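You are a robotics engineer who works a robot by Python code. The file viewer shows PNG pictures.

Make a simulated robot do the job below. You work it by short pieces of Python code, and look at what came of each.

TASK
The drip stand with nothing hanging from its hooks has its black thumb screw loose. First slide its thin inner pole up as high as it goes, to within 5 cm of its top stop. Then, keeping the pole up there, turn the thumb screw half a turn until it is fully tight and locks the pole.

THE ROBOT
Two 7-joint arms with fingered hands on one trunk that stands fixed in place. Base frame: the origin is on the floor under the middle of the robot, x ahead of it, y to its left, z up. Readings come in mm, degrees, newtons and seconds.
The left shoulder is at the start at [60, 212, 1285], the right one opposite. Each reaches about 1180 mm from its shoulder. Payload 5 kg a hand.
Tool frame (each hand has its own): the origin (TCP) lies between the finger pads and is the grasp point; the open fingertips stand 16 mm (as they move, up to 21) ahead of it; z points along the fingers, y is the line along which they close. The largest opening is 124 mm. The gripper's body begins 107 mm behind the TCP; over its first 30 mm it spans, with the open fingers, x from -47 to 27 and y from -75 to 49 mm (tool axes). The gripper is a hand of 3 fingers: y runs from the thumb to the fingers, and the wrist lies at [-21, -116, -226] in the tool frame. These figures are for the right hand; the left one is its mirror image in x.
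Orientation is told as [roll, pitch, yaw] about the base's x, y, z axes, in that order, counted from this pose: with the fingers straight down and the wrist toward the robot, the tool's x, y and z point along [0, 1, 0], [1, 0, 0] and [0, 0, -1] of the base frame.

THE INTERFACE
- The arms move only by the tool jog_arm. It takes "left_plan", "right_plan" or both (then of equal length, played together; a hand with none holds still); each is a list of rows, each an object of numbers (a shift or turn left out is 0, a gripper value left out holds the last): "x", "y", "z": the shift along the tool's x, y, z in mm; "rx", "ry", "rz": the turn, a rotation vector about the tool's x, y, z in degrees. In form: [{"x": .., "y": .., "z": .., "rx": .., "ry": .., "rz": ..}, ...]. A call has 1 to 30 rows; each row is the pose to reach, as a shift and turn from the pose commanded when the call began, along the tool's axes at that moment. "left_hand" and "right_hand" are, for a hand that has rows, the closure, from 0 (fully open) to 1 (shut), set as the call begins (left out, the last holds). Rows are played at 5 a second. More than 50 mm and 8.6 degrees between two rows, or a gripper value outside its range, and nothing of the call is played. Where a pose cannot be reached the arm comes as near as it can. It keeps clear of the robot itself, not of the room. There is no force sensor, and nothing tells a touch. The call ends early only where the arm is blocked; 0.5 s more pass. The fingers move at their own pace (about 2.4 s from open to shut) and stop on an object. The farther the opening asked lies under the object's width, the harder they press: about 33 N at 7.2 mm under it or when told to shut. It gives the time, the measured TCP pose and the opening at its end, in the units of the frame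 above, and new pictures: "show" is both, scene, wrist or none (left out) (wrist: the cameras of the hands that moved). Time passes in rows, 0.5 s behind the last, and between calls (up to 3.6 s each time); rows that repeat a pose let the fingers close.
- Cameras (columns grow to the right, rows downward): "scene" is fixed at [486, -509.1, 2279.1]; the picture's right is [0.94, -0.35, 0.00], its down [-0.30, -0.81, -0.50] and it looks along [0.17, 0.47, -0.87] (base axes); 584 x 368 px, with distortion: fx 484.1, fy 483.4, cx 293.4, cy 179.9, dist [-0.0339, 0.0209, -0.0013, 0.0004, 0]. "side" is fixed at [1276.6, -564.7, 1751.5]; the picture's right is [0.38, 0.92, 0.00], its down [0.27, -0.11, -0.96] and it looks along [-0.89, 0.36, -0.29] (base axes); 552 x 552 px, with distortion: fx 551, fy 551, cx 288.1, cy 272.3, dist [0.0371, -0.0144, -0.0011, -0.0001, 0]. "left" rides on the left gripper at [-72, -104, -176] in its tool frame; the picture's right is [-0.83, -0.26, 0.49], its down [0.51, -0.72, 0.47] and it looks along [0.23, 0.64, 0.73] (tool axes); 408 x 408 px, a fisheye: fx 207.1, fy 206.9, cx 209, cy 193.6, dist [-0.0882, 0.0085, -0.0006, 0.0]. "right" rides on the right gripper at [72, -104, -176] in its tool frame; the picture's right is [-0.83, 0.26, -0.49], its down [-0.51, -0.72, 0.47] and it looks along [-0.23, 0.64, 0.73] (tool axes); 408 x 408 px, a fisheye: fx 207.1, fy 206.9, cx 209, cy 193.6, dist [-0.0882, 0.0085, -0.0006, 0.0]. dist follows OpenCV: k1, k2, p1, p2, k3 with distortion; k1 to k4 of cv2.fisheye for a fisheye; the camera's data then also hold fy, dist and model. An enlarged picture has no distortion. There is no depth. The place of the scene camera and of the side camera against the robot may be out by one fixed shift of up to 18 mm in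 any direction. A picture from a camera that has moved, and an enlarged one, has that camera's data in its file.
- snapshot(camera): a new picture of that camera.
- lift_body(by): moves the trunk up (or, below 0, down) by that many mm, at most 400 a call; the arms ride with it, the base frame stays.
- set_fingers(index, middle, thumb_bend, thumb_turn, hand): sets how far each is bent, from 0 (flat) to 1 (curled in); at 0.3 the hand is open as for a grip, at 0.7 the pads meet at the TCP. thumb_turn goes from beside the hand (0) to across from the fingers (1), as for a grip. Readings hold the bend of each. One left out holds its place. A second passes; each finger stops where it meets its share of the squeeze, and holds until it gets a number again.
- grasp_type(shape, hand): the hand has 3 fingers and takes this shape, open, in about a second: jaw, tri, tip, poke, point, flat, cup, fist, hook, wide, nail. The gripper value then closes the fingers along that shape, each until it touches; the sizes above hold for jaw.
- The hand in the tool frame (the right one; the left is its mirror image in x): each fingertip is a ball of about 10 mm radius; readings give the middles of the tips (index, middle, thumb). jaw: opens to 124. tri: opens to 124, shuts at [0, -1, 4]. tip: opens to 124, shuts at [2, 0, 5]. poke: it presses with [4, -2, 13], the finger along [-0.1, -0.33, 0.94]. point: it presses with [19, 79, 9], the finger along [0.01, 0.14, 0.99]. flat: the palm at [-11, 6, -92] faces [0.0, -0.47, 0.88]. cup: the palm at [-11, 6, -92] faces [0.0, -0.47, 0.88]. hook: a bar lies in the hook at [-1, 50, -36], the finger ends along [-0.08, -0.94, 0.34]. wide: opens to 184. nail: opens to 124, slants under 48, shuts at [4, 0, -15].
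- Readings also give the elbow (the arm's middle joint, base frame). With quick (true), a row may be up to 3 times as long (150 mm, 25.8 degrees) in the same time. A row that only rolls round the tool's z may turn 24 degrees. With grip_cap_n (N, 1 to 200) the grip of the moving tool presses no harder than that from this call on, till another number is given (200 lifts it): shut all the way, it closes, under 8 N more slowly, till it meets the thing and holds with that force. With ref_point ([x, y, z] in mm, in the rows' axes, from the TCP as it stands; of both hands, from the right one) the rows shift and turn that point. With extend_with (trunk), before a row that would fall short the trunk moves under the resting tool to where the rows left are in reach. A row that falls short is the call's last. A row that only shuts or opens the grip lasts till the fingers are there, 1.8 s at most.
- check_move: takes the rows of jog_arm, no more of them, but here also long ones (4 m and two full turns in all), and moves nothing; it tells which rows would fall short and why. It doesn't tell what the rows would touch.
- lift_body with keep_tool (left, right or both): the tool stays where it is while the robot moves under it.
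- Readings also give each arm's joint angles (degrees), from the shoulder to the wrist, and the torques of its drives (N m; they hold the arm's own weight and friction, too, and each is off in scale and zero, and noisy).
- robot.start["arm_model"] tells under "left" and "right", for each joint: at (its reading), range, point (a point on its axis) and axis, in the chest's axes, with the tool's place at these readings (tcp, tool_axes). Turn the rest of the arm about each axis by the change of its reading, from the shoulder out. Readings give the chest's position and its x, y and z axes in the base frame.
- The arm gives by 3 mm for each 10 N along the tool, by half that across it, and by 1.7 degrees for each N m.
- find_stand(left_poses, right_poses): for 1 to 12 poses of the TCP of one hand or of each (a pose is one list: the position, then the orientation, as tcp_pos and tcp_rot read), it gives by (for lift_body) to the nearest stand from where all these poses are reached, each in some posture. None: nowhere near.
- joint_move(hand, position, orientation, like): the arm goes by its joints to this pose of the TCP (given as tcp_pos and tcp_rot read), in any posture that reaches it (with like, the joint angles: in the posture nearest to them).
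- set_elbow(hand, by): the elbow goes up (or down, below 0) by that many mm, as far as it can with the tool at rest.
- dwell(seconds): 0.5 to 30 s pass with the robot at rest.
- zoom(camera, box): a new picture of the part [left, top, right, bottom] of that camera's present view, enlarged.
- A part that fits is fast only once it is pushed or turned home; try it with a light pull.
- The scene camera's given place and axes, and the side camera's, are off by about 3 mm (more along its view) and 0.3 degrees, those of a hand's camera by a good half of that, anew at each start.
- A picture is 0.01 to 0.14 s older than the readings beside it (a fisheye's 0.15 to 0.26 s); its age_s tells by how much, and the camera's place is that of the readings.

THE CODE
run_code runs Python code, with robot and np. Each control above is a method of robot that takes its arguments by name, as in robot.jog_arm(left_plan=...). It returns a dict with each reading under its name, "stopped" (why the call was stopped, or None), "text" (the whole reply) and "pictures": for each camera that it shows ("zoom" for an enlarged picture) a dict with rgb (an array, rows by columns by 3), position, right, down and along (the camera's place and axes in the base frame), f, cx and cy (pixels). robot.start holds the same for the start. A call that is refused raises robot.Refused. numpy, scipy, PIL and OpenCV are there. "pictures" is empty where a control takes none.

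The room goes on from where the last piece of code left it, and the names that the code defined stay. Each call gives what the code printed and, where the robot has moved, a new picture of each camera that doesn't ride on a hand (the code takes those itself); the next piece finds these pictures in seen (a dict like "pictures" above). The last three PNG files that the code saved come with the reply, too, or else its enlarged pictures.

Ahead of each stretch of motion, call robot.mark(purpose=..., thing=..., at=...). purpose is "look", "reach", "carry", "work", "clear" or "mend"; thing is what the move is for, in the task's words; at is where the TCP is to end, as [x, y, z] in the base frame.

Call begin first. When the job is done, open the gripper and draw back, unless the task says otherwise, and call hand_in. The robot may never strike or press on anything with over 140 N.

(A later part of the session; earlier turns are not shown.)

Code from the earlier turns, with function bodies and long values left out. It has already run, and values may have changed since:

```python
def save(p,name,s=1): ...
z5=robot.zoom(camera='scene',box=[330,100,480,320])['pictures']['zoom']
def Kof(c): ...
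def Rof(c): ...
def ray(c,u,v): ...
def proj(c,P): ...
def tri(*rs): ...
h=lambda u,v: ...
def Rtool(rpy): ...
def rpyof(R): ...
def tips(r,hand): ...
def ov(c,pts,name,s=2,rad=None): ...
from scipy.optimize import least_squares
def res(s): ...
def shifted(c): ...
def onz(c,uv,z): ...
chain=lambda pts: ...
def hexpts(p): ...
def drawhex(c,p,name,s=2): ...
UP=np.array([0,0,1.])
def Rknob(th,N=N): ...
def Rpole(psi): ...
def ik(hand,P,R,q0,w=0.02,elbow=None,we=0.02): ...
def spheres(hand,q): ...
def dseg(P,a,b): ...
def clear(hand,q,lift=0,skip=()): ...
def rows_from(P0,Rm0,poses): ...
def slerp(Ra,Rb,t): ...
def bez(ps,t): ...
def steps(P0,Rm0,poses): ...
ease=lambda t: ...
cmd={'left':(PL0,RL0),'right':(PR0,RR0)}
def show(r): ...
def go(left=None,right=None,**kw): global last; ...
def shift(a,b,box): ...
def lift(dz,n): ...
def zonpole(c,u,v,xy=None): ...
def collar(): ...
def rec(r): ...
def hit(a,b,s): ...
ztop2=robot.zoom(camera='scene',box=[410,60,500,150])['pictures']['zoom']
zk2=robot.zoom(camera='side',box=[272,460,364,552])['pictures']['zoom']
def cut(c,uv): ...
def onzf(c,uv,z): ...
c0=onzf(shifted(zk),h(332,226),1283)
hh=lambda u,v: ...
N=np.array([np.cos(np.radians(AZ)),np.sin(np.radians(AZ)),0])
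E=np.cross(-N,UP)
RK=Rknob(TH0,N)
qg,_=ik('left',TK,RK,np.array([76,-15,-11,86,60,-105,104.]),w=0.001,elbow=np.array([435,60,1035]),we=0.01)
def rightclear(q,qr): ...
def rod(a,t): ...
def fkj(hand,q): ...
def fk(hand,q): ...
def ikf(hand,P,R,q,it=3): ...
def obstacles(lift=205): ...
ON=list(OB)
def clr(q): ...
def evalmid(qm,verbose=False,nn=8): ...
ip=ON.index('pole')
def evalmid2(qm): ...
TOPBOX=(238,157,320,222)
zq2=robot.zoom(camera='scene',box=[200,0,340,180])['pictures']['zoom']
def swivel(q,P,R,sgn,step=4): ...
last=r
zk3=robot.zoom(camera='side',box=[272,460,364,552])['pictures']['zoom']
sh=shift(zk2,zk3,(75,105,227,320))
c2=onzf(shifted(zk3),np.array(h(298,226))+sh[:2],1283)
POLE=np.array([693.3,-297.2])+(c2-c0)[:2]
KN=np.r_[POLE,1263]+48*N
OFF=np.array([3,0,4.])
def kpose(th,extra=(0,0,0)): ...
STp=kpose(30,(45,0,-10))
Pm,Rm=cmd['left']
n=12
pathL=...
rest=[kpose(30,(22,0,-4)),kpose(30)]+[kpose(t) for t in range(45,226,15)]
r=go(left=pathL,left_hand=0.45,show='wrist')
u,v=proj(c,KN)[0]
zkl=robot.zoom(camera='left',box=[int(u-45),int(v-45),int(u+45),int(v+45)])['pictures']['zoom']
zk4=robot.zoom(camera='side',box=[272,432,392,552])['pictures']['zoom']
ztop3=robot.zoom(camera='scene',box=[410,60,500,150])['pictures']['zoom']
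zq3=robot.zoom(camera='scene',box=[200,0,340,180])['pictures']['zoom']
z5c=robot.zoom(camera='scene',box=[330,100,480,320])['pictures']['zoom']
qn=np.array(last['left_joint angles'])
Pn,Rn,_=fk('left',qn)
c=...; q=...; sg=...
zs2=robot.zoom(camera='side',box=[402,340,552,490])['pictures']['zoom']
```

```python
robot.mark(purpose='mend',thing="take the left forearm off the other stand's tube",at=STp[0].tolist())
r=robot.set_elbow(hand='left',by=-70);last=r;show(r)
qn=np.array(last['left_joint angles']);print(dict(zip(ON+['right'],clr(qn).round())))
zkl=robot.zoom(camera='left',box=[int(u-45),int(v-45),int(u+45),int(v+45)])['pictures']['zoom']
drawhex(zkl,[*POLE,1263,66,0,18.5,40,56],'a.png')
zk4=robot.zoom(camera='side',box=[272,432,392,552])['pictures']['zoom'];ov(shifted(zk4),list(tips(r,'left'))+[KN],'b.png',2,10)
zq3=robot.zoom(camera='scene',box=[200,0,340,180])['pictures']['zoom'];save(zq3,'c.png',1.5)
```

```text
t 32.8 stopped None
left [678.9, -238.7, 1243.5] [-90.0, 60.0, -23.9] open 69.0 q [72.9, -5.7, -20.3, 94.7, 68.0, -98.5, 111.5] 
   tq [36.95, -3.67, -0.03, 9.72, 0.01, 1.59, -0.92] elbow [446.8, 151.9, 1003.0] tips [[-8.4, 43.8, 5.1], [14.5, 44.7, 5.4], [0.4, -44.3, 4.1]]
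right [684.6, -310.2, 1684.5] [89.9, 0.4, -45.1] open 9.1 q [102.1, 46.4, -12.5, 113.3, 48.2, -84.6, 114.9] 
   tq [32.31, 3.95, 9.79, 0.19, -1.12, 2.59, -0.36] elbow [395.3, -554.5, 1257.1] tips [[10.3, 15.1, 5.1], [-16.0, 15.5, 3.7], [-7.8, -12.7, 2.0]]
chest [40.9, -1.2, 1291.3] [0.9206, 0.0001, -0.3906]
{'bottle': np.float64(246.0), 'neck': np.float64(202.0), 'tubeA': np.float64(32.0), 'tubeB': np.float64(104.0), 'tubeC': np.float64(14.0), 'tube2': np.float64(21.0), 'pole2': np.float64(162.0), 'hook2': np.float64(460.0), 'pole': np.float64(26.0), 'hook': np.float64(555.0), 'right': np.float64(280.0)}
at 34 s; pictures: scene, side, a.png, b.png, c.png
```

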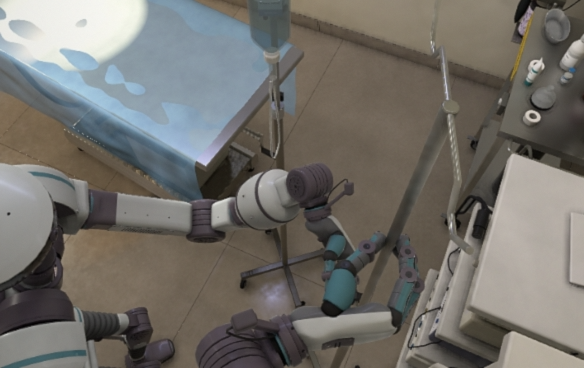

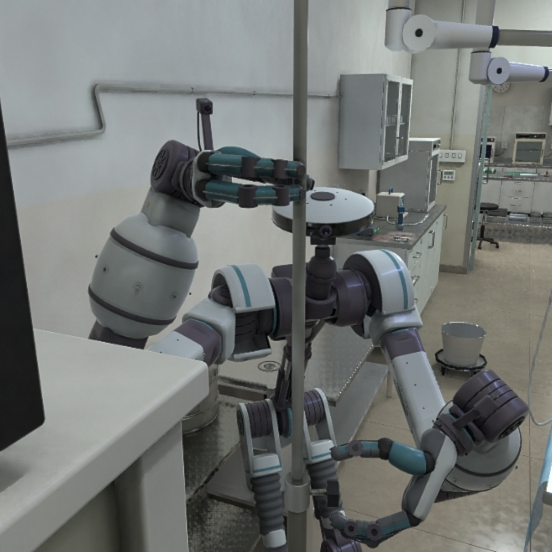

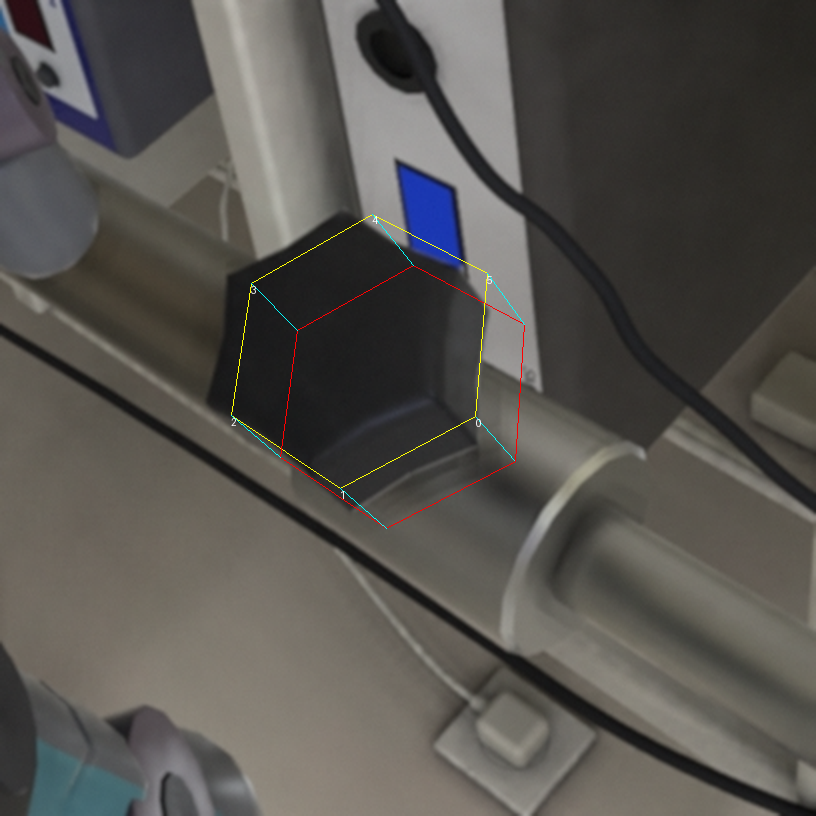

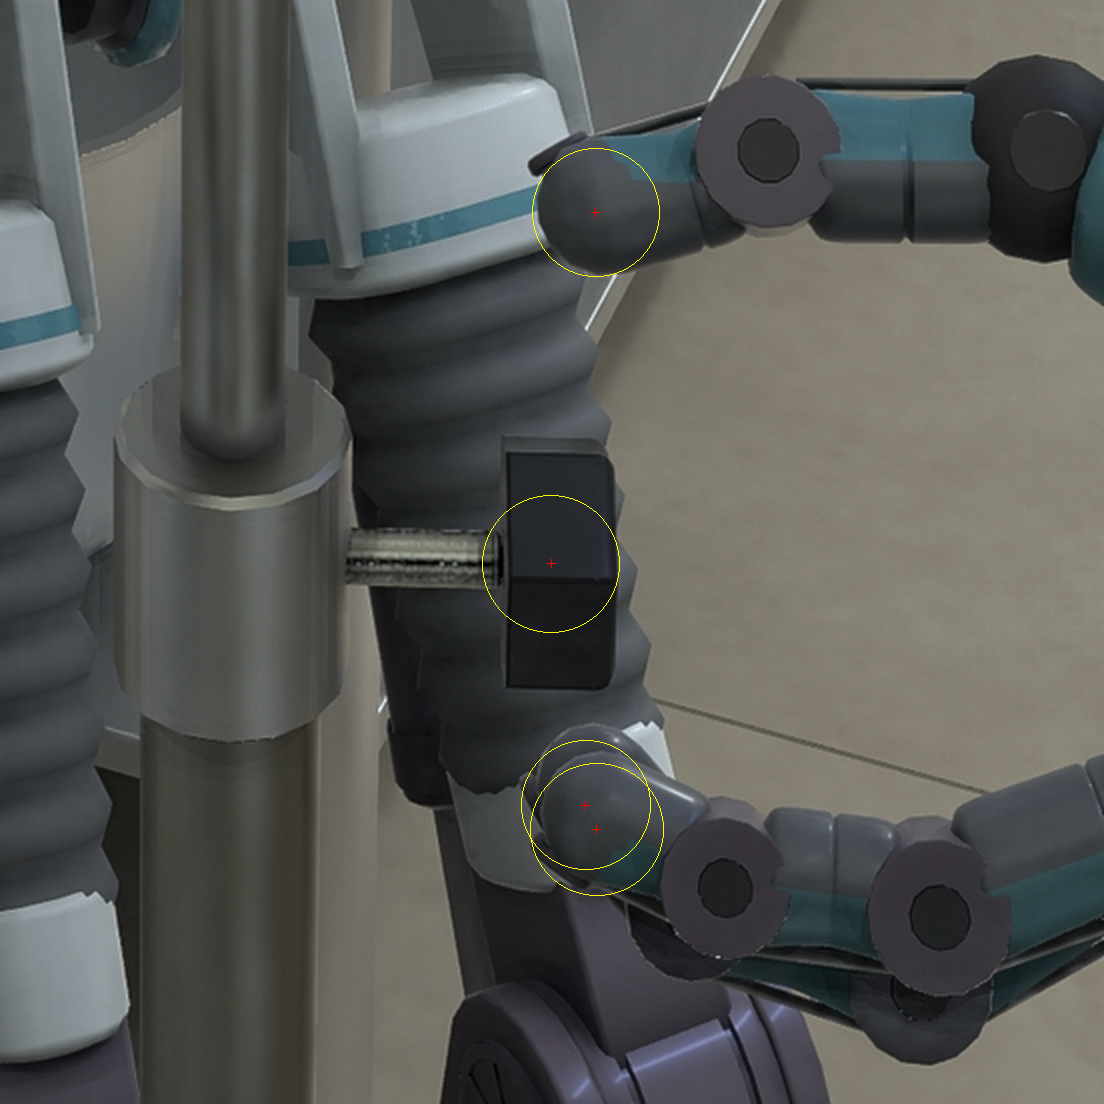

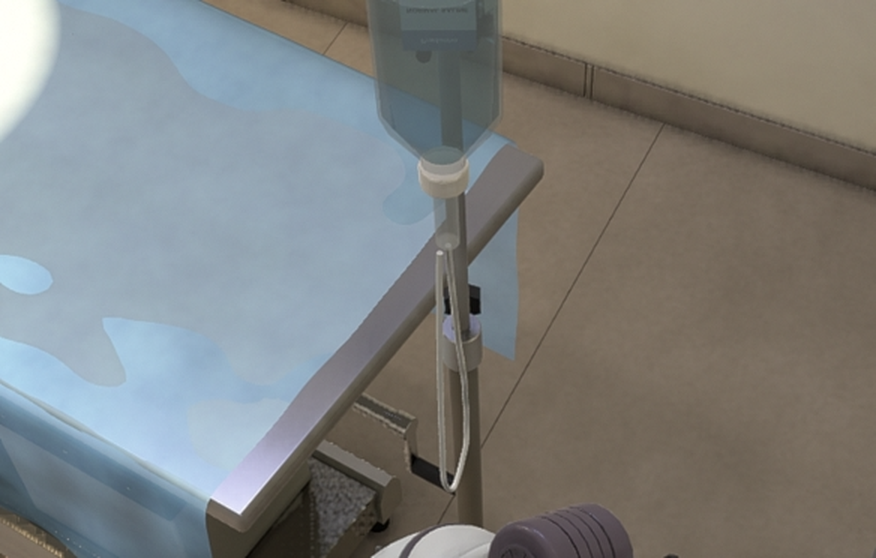

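```python
sk4=shifted(zk4)
corr=np.array([3,-9])  # seen minus predicted fingertips in the side picture (2x px)
def resk(p):
    x,y,z,ph,r_=p
    A,B=hexpts([x,y,z,66,ph,r_,40.5,55.5]);out=[]
    for P,uv in[(B[2],(208,403)),(B[3],(228,274)),(B[4],(345,211)),(A[0],(477,450)),(A[1],(352,510))]:
        out+=list((proj(zkl,P)[0]-h(*uv))*2/7.5)
    for P,uv in[(A[1],(503,438)),(A[0],(508,453)),(A[5],(509,577)),(A[4],(507,688)),(B[5],(614,578))]:
        out+=list((proj(sk4,P)[0]-h(*(np.array(uv)-corr)))*2/6.8)
    return out
s=least_squares(resk,[*POLE,1263,0,18.5]);print(s.x,np.round(s.fun,1))
KN2=np.r_[s.x[:3]]+48*N;print(KN,KN2,RK.T@(KN2-KN))
drawhex(zkl,[*s.x[:3],66,s.x[3],s.x[4],40.5,55.5],'a.png')
```

```text
[ 686.2597868  -308.52496153 1259.70855763    2.47458969   18.13708351] [-0.2  0.4  0.5  0.5  0.9  0.5  0.2  1.1 -0.1  1.2  0.1  1.3  0.2  0.7  0.5  0.5  0.5  0.2  0.5  0.6]
[ 706.83045977 -265.94037335 1263.        ] [ 705.78314567 -264.67477957 1259.70855763] [ 2.92010563  2.11470651 -0.73019644]
at 34 s; pictures: a.png
```

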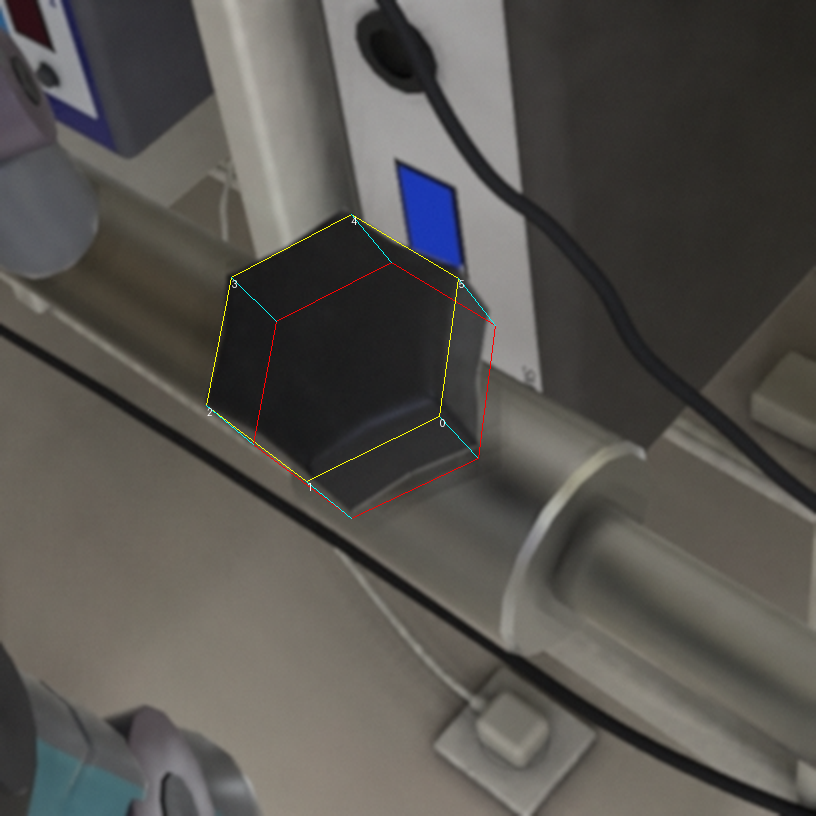

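```python
KN=np.array([706.2,-264.7,1259.3])
g=kpose(30);P0=cmd['left'][0]
robot.mark(purpose='reach',thing='black thumb screw',at=g[0].tolist())
r=go(left=[(P0+(g[0]-P0)*t,RK) for t in (0.35,0.75,1)],left_hand=0.6)
print(r['left_tcp_pos'],r['left_opening'],r['left_elbow'],r['left_joint angles'],g[0])
r=go(left=[g],left_hand=1.0,grip_cap_n=200);show(r)
zk5=robot.zoom(camera='side',box=[272,432,392,552])['pictures']['zoom'];save(zk5,'b.png',2)
c=robot.snapshot(camera='left')['pictures']['left'];u,v=proj(c,KN)[0];print(u,v)
LB=[int(u-45),int(v-45),int(u+45),int(v+45)]
zl0=robot.zoom(camera='left',box=LB)['pictures']['zoom'];save(zl0,'a.png',2)
ztop3=robot.zoom(camera='scene',box=[410,60,500,150])['pictures']['zoom'];print(shift(ztop2,ztop3,TOPBOX))
```

```text
[712.0, -263.6, 1260.6] 47.3 [479.4, 180.8, 1052.4] [80.1, -1.8, -27.7, 87.1, 74.3, -90.3, 111.6] [ 710.20040729 -262.10255097 1260.8       ]
t 36.7 stopped None
left [712.2, -263.6, 1260.8] [-89.7, 59.9, -23.7] open 21.5 q [80.1, -1.8, -27.7, 87.1, 74.2, -90.3, 111.7] 
   tq [39.82, -2.85, 2.74, 9.59, 0.22, 1.52, -1.04] elbow [479.4, 180.8, 1052.4] tips [[-8.4, 17.8, 5.0], [16.5, 19.0, 4.7], [-0.8, -25.2, 2.9]]
right [684.6, -310.2, 1684.4] [89.9, 0.4, -45.1] open 9.1 q [102.1, 46.4, -12.5, 113.3, 48.2, -84.6, 114.9] 
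   tq [31.45, 5.12, 9.62, 0.19, -0.98, 2.5, -0.42] elbow [395.3, -554.5, 1257.1] tips [[10.3, 15.1, 5.1], [-16.0, 15.5, 3.7], [-7.8, -12.7, 2.0]]
chest [42.2, -1.0, 1292.1] [0.9207, 0.0001, -0.3902]
205.7946872600707 239.86297549869556
(-7, 6, 0.95)
at 37 s; pictures: scene, side, b.png, a.png
```

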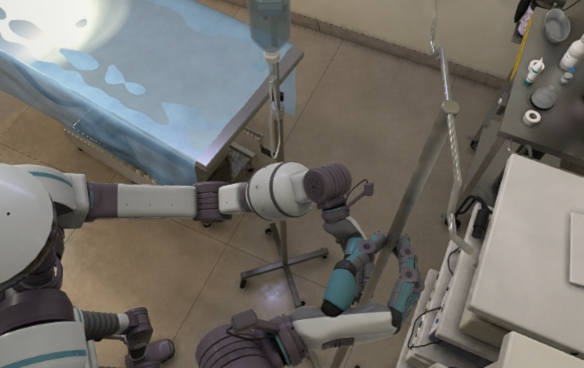

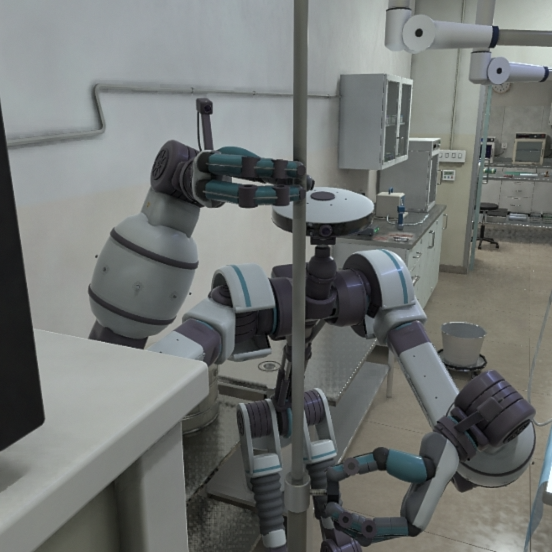

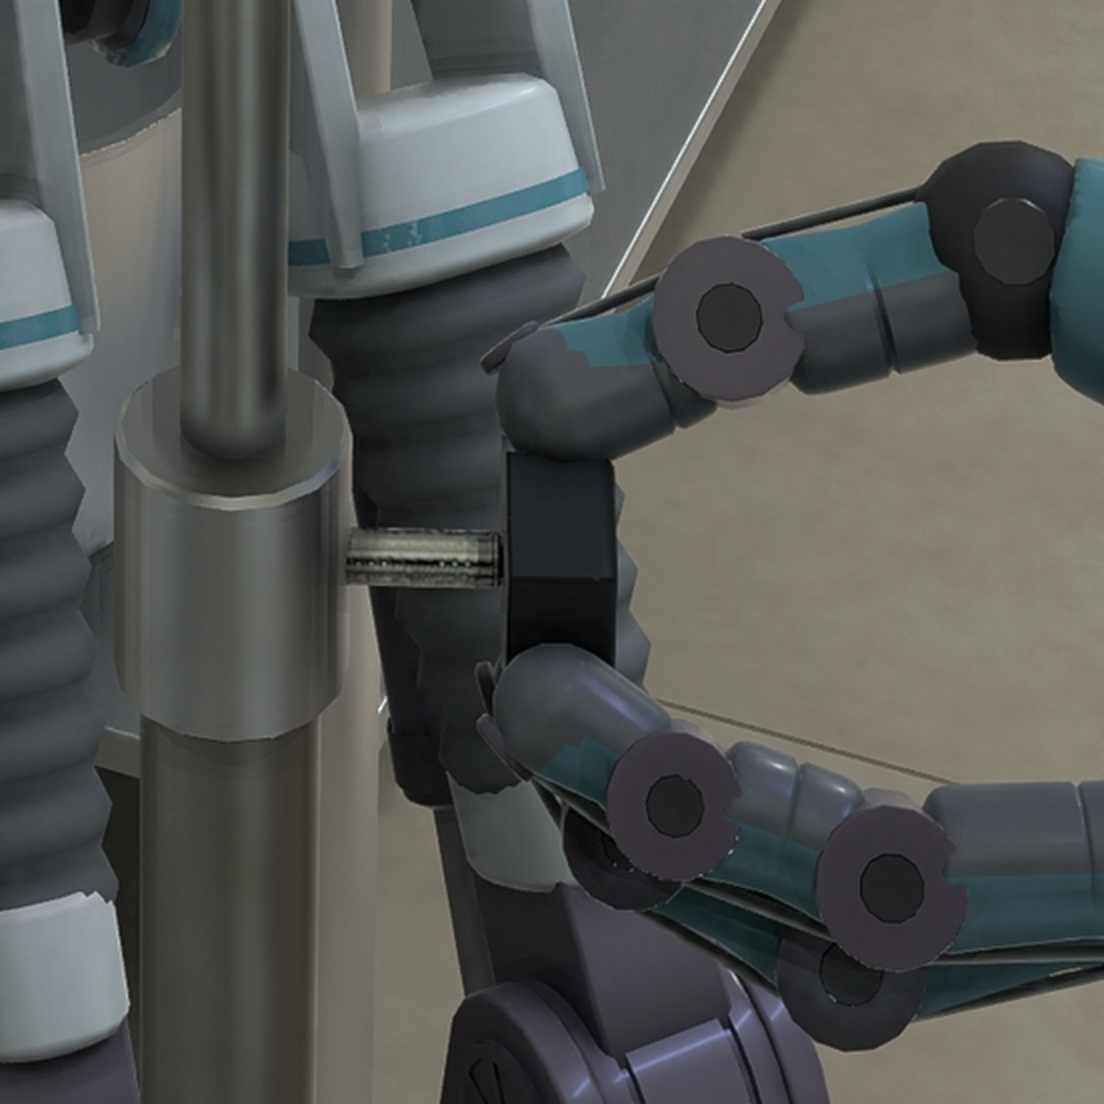

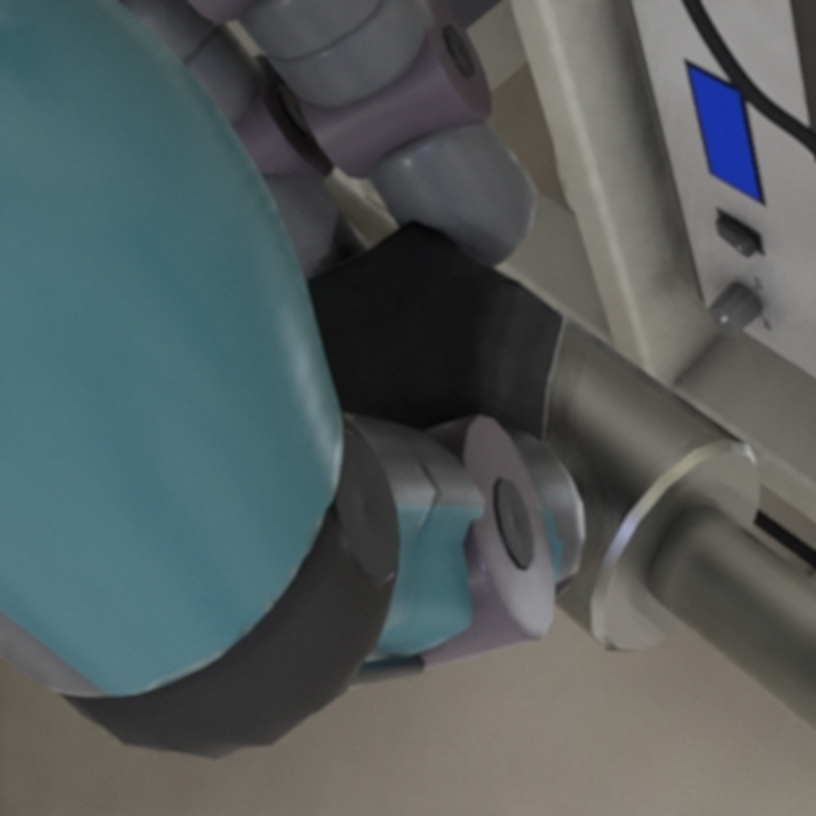

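```python
OFF=np.array([4,-1.5,4.3]);KN=cmd['left'][0]+RK@OFF
robot.mark(purpose='work',thing='turn the black thumb screw half a turn tight',at=kpose(215)[0].tolist())
TH=30
def turn(to,n):
    global TH
    r=go(left=[kpose(TH+(to-TH)*i/n) for i in range(1,n+1)]);TH=to
    Rm=Rtool(r['left_tcp_rot']);t=-Rm[:,1];th=np.degrees(np.arctan2(t@E,t@UP))%360
    print('cmd',to,'meas',round(th,1),'centre',(np.array(r['left_tcp_pos'])+Rm@OFF).round(1),r['stopped'],r['left_opening'],r['left_fingertips'],'\n  q',r['left_joint angles'],'tq',r['left_joint torques'],r['left_elbow'],'\n  right',r['right_tcp_pos'],r['right_opening'],r['right_joint torques'])
    return r
def look():
    global zl1,zk6
    zl1=robot.zoom(camera='left',box=LB)['pictures']['zoom'];save(zl1,'a.png',2)
    zk6=robot.zoom(camera='side',box=[272,432,392,552])['pictures']['zoom'];save(zk6,'b.png',1.5)
    zt_=robot.zoom(camera='scene',box=[410,60,500,150])['pictures']['zoom'];print('top',shift(ztop2,zt_,TOPBOX),'collar',shift(zk5,zk6,(58,200,172,372)))
r=turn(110,10);look()
```

```text
cmd 110 meas 110.1 centre [ 705.1 -265.4 1261.4] None 20.5 [[-5.8, 18.8, 4.7], [15.8, 19.5, 4.2], [-1.2, -22.3, 2.4]] 
  q [68.9, 5.8, -35.3, 92.7, 95.9, -37.9, 27.2] tq [35.81, -0.59, 3.58, 10.7, -0.47, 0.44, -0.85] [425.5, 238.8, 972.7] 
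  right [684.0, -310.2, 1683.4] 9.6 [31.93, 5.13, 10.56, 0.53, -1.21, 2.95, -0.33]
top (-9, 5, 0.95) collar (1, -1, 0.95)
at 39 s; pictures: scene, side, a.png, b.png
```

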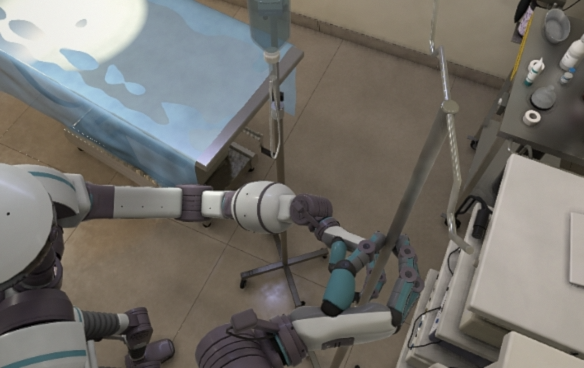

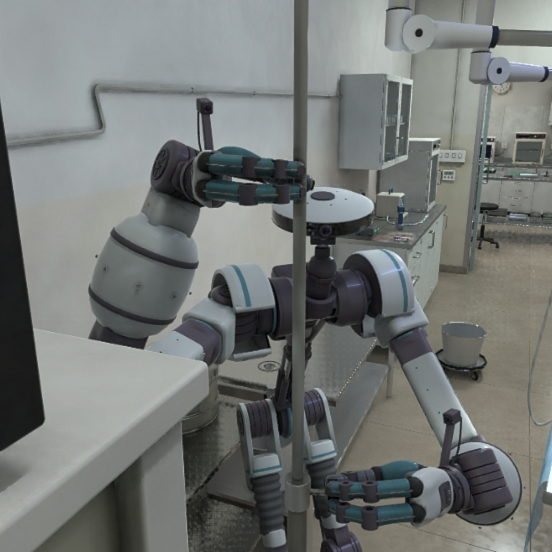

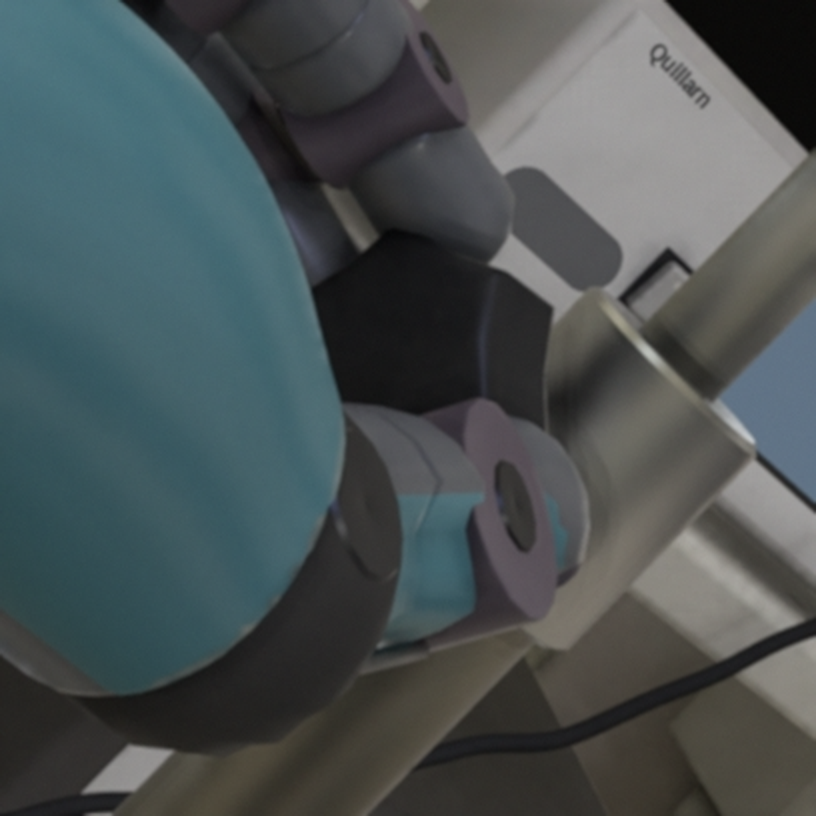

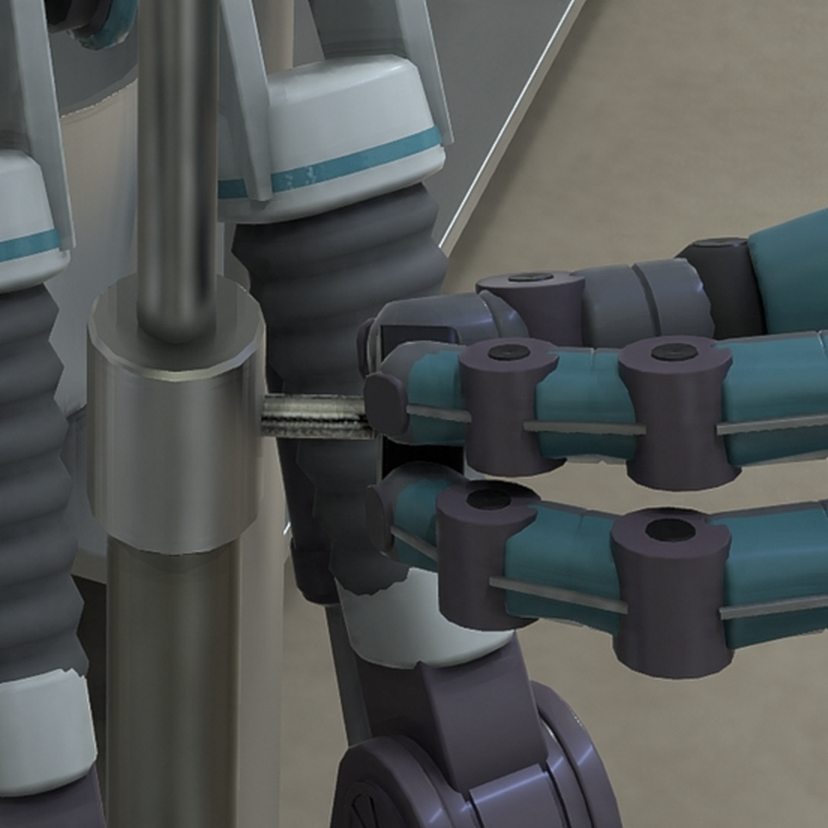

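```python
q=np.array(last['left_joint angles'])
for th in range(120,231,10):
    q,e=ikf('left',*kpose(th),q,5);c=clr(q)
    if th%20==0: print(th,q.round(),fk('left',q)[2][3].round(),round(e,1),round(c[:7].min()))
chk=robot.check_move(left_plan=rows_from(*cmd['left'],[kpose(t) for t in range(120,226,7)]))['text'];print(chk)
if chk.startswith('every'):
    r=turn(210,13);look()
```

```text
120 [ 67.   2. -31.  90. 103. -41.   9.] [413. 211. 959.] 0.0 74
140 [ 64.  -6. -23.  83. 114. -51. -22.] [398. 150. 949.] 0.0 107
160 [ 66. -11. -17.  75. 121. -64. -47.] [403. 106. 964.] 0.0 129
180 [ 70. -15. -13.  65. 126. -79. -68.] [421.  80. 996.] 0.0 139
200 [ 76. -17. -11.  55. 128. -93. -87.] [ 447.   67. 1039.] 0.0 133
220 [  83.  -17.  -11.   45.  127. -106. -107.] [ 472.   61. 1088.] 0.0 118
every row is in reach
left fingertips at the last pose, as now bent (base frame): [[685.0, -256.0, 1268.0], [699.0, -262.0, 1283.0], [716.0, -268.0, 1241.0]]
cmd 210 meas 209.8 centre [ 704.2 -262.8 1257.3] None 20.1 [[-8.9, 14.7, 3.9], [15.2, 20.1, 3.6], [1.3, -24.1, 3.2]] 
  q [85.0, -5.3, -39.6, 49.9, 156.5, -91.1, -108.6] tq [46.77, -3.31, 4.76, 10.94, 1.57, 1.9, -0.83] [491.3, 145.1, 1091.5] 
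  right [684.2, -310.5, 1683.5] 9.0 [32.89, 5.22, 10.39, 0.62, -0.85, 2.74, -0.51]
top (-7, 4, 0.97) collar (2, 0, 0.97)
at 42 s; pictures: scene, side, a.png, b.png
```

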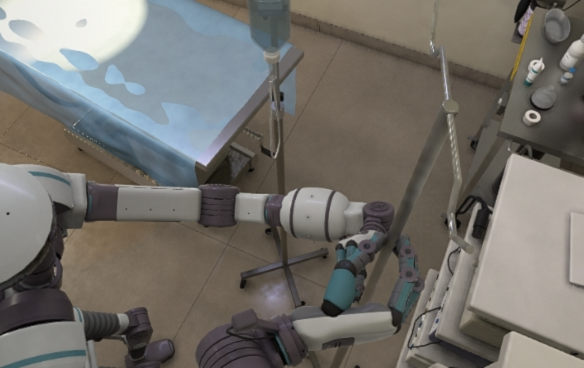

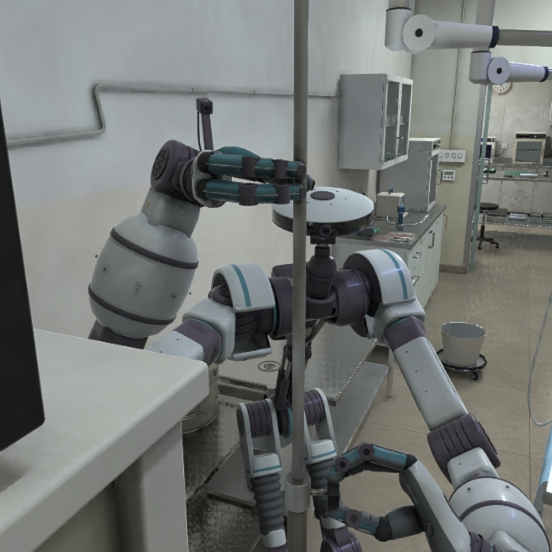

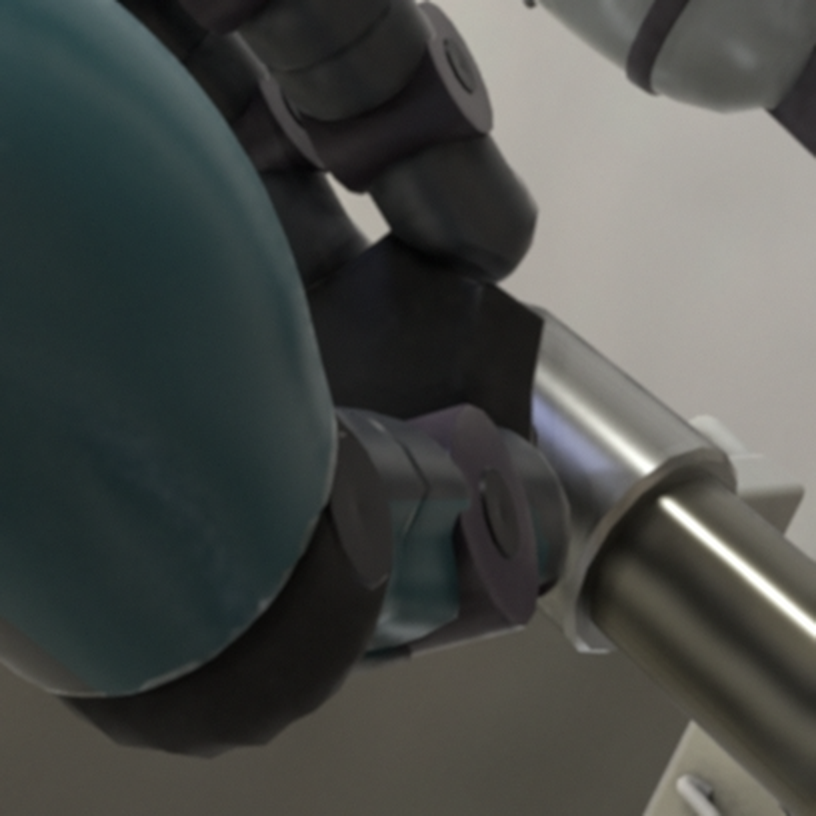

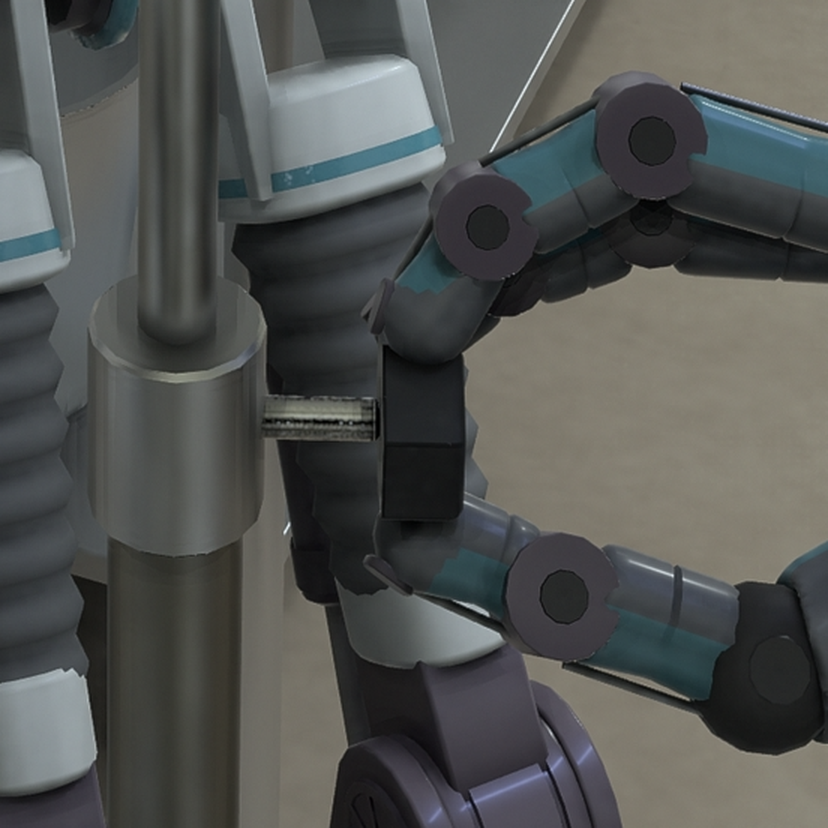

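```python
r=turn(225,3);look();save(zk6,'b.png',2)
```

```text
cmd 225 meas 224.9 centre [ 704.1 -262.7 1258. ] None 20.3 [[-7.4, 15.2, 3.4], [14.9, 19.2, 3.8], [-1.6, -24.2, 3.2]] 
  q [92.2, -4.4, -50.0, 43.3, 163.4, -99.6, -125.6] tq [47.53, -2.71, 5.53, 10.16, 1.22, 0.66, -0.59] [510.4, 147.4, 1138.8] 
  right [684.3, -310.4, 1683.7] 9.1 [30.36, 5.02, 9.86, -0.07, -0.97, 2.26, -0.41]
top (-8, 4, 0.96) collar (1, 0, 0.98)
at 43 s; pictures: scene, side, a.png, b.png
```

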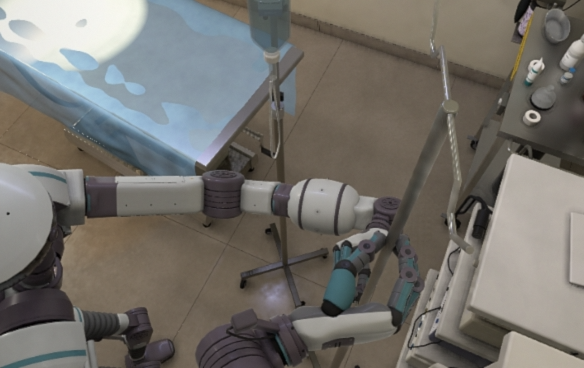

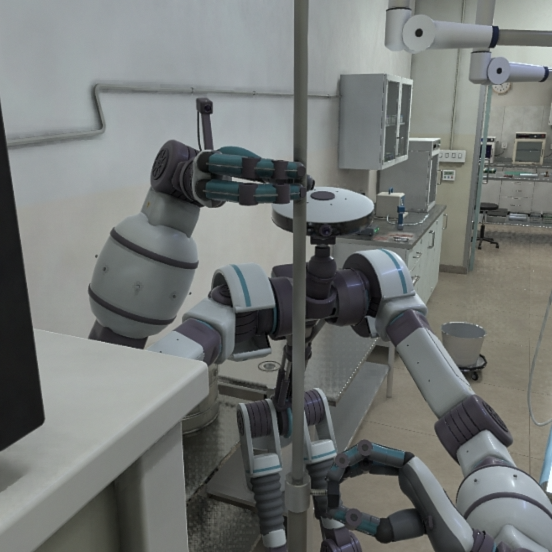

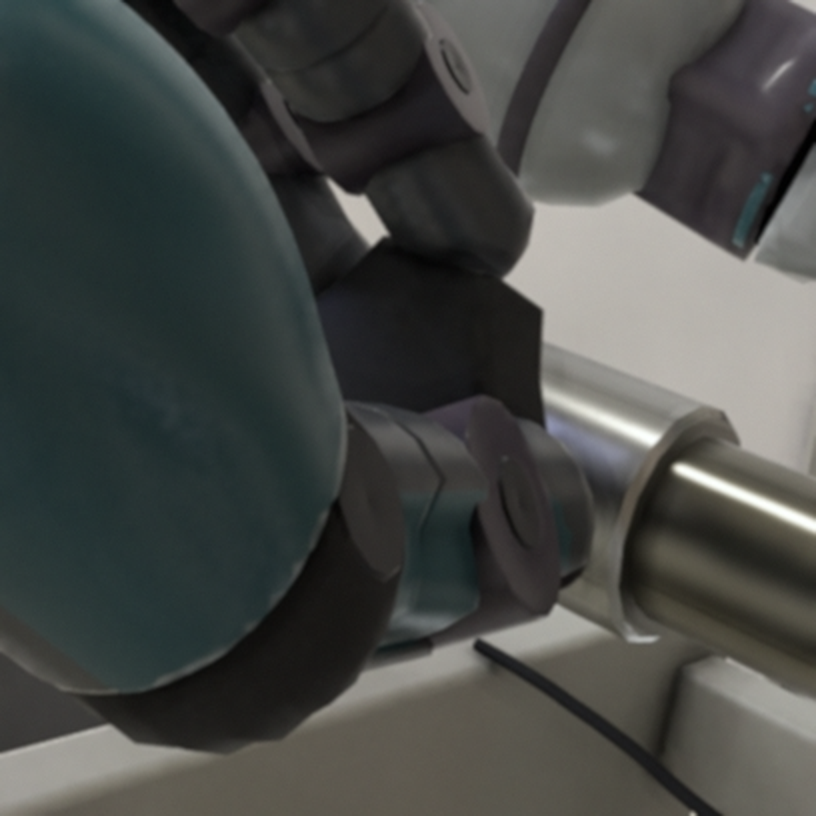

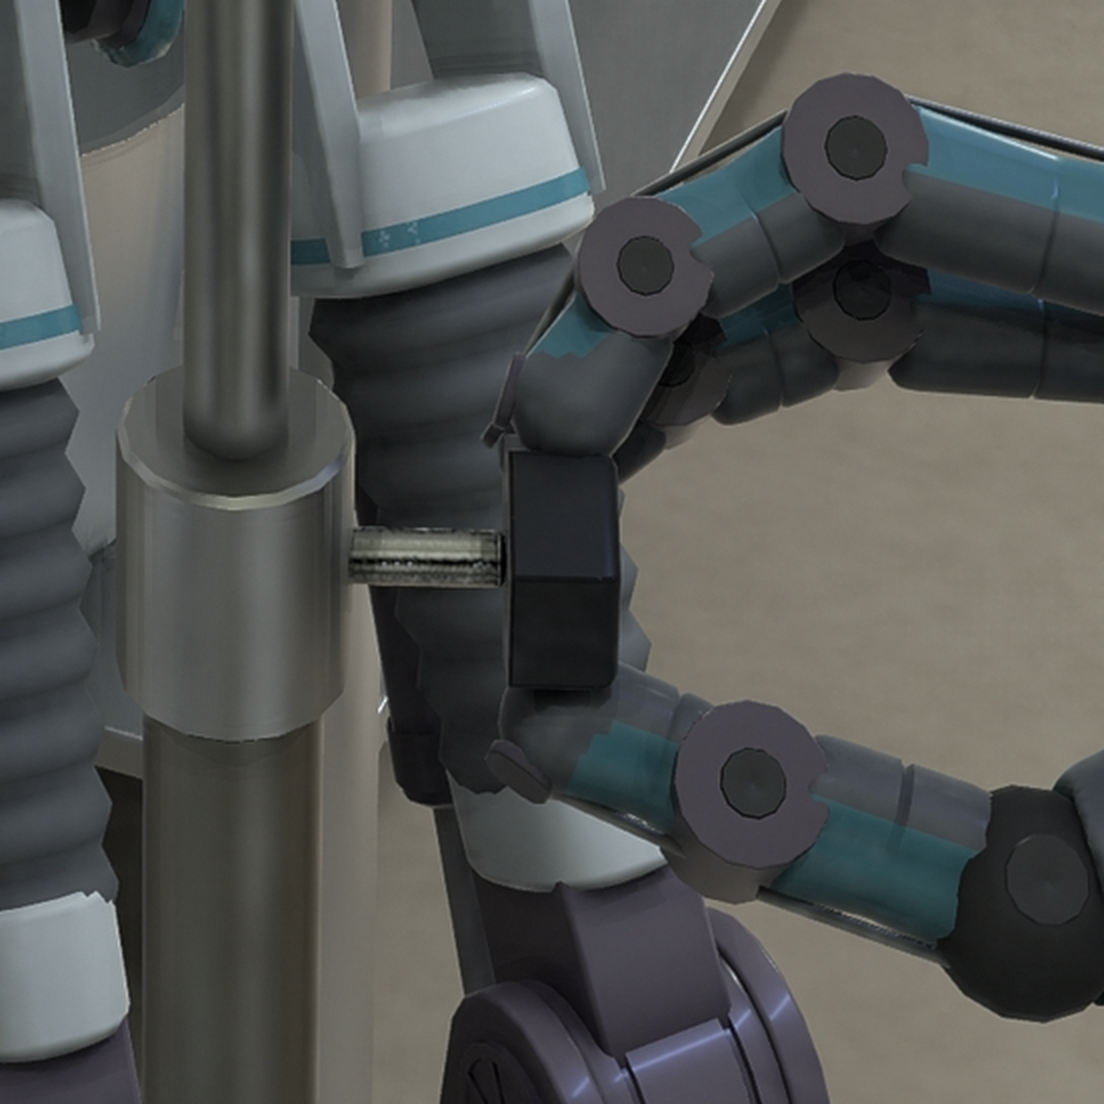

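```python
zk7=zk6
def edge(z):
    g=z['rgb'].astype(float).mean(2)[270:310,260:298].mean(1);d=np.diff(g);i=np.argmin(d)
    w=np.clip(-d[i-2:i+3],0,None);return round(270+(np.arange(i-2,i+3)*w).sum()/w.sum(),2)
print('edge start',edge(zk4),'now',edge(zk7),'(1.08 px per degree)')
chk=robot.check_move(left_plan=rows_from(*cmd['left'],[kpose(231)]))['text'];print(chk)
if chk.startswith('every'):
    r=turn(231,1);look();save(zk6,'b.png',2);print('edge',edge(zk6))
```

```text
edge start 287.82 now 287.38 (1.08 px per degree)
every row is in reach
left fingertips at the last pose, as now bent (base frame): [[686.0, -256.0, 1261.0], [697.0, -260.0, 1282.0], [718.0, -269.0, 1241.0]]
cmd 231 meas 230.8 centre [ 706.4 -264.  1258.9] None 20.3 [[-7.9, 15.4, 3.3], [14.9, 18.2, 3.9], [-3.6, -23.0, 2.7]] 
  q [94.5, -5.2, -51.2, 40.7, 162.8, -103.3, -131.0] tq [47.41, -2.43, 4.61, 9.26, 1.01, 1.1, -0.89] [516.7, 140.9, 1154.7] 
  right [684.2, -310.4, 1683.7] 9.1 [30.61, 4.67, 9.31, 0.41, -0.73, 2.5, -0.45]
top (-7, 4, 0.95) collar (1, 0, 0.98)
edge 287.41
at 44 s; pictures: scene, side, a.png, b.png
```

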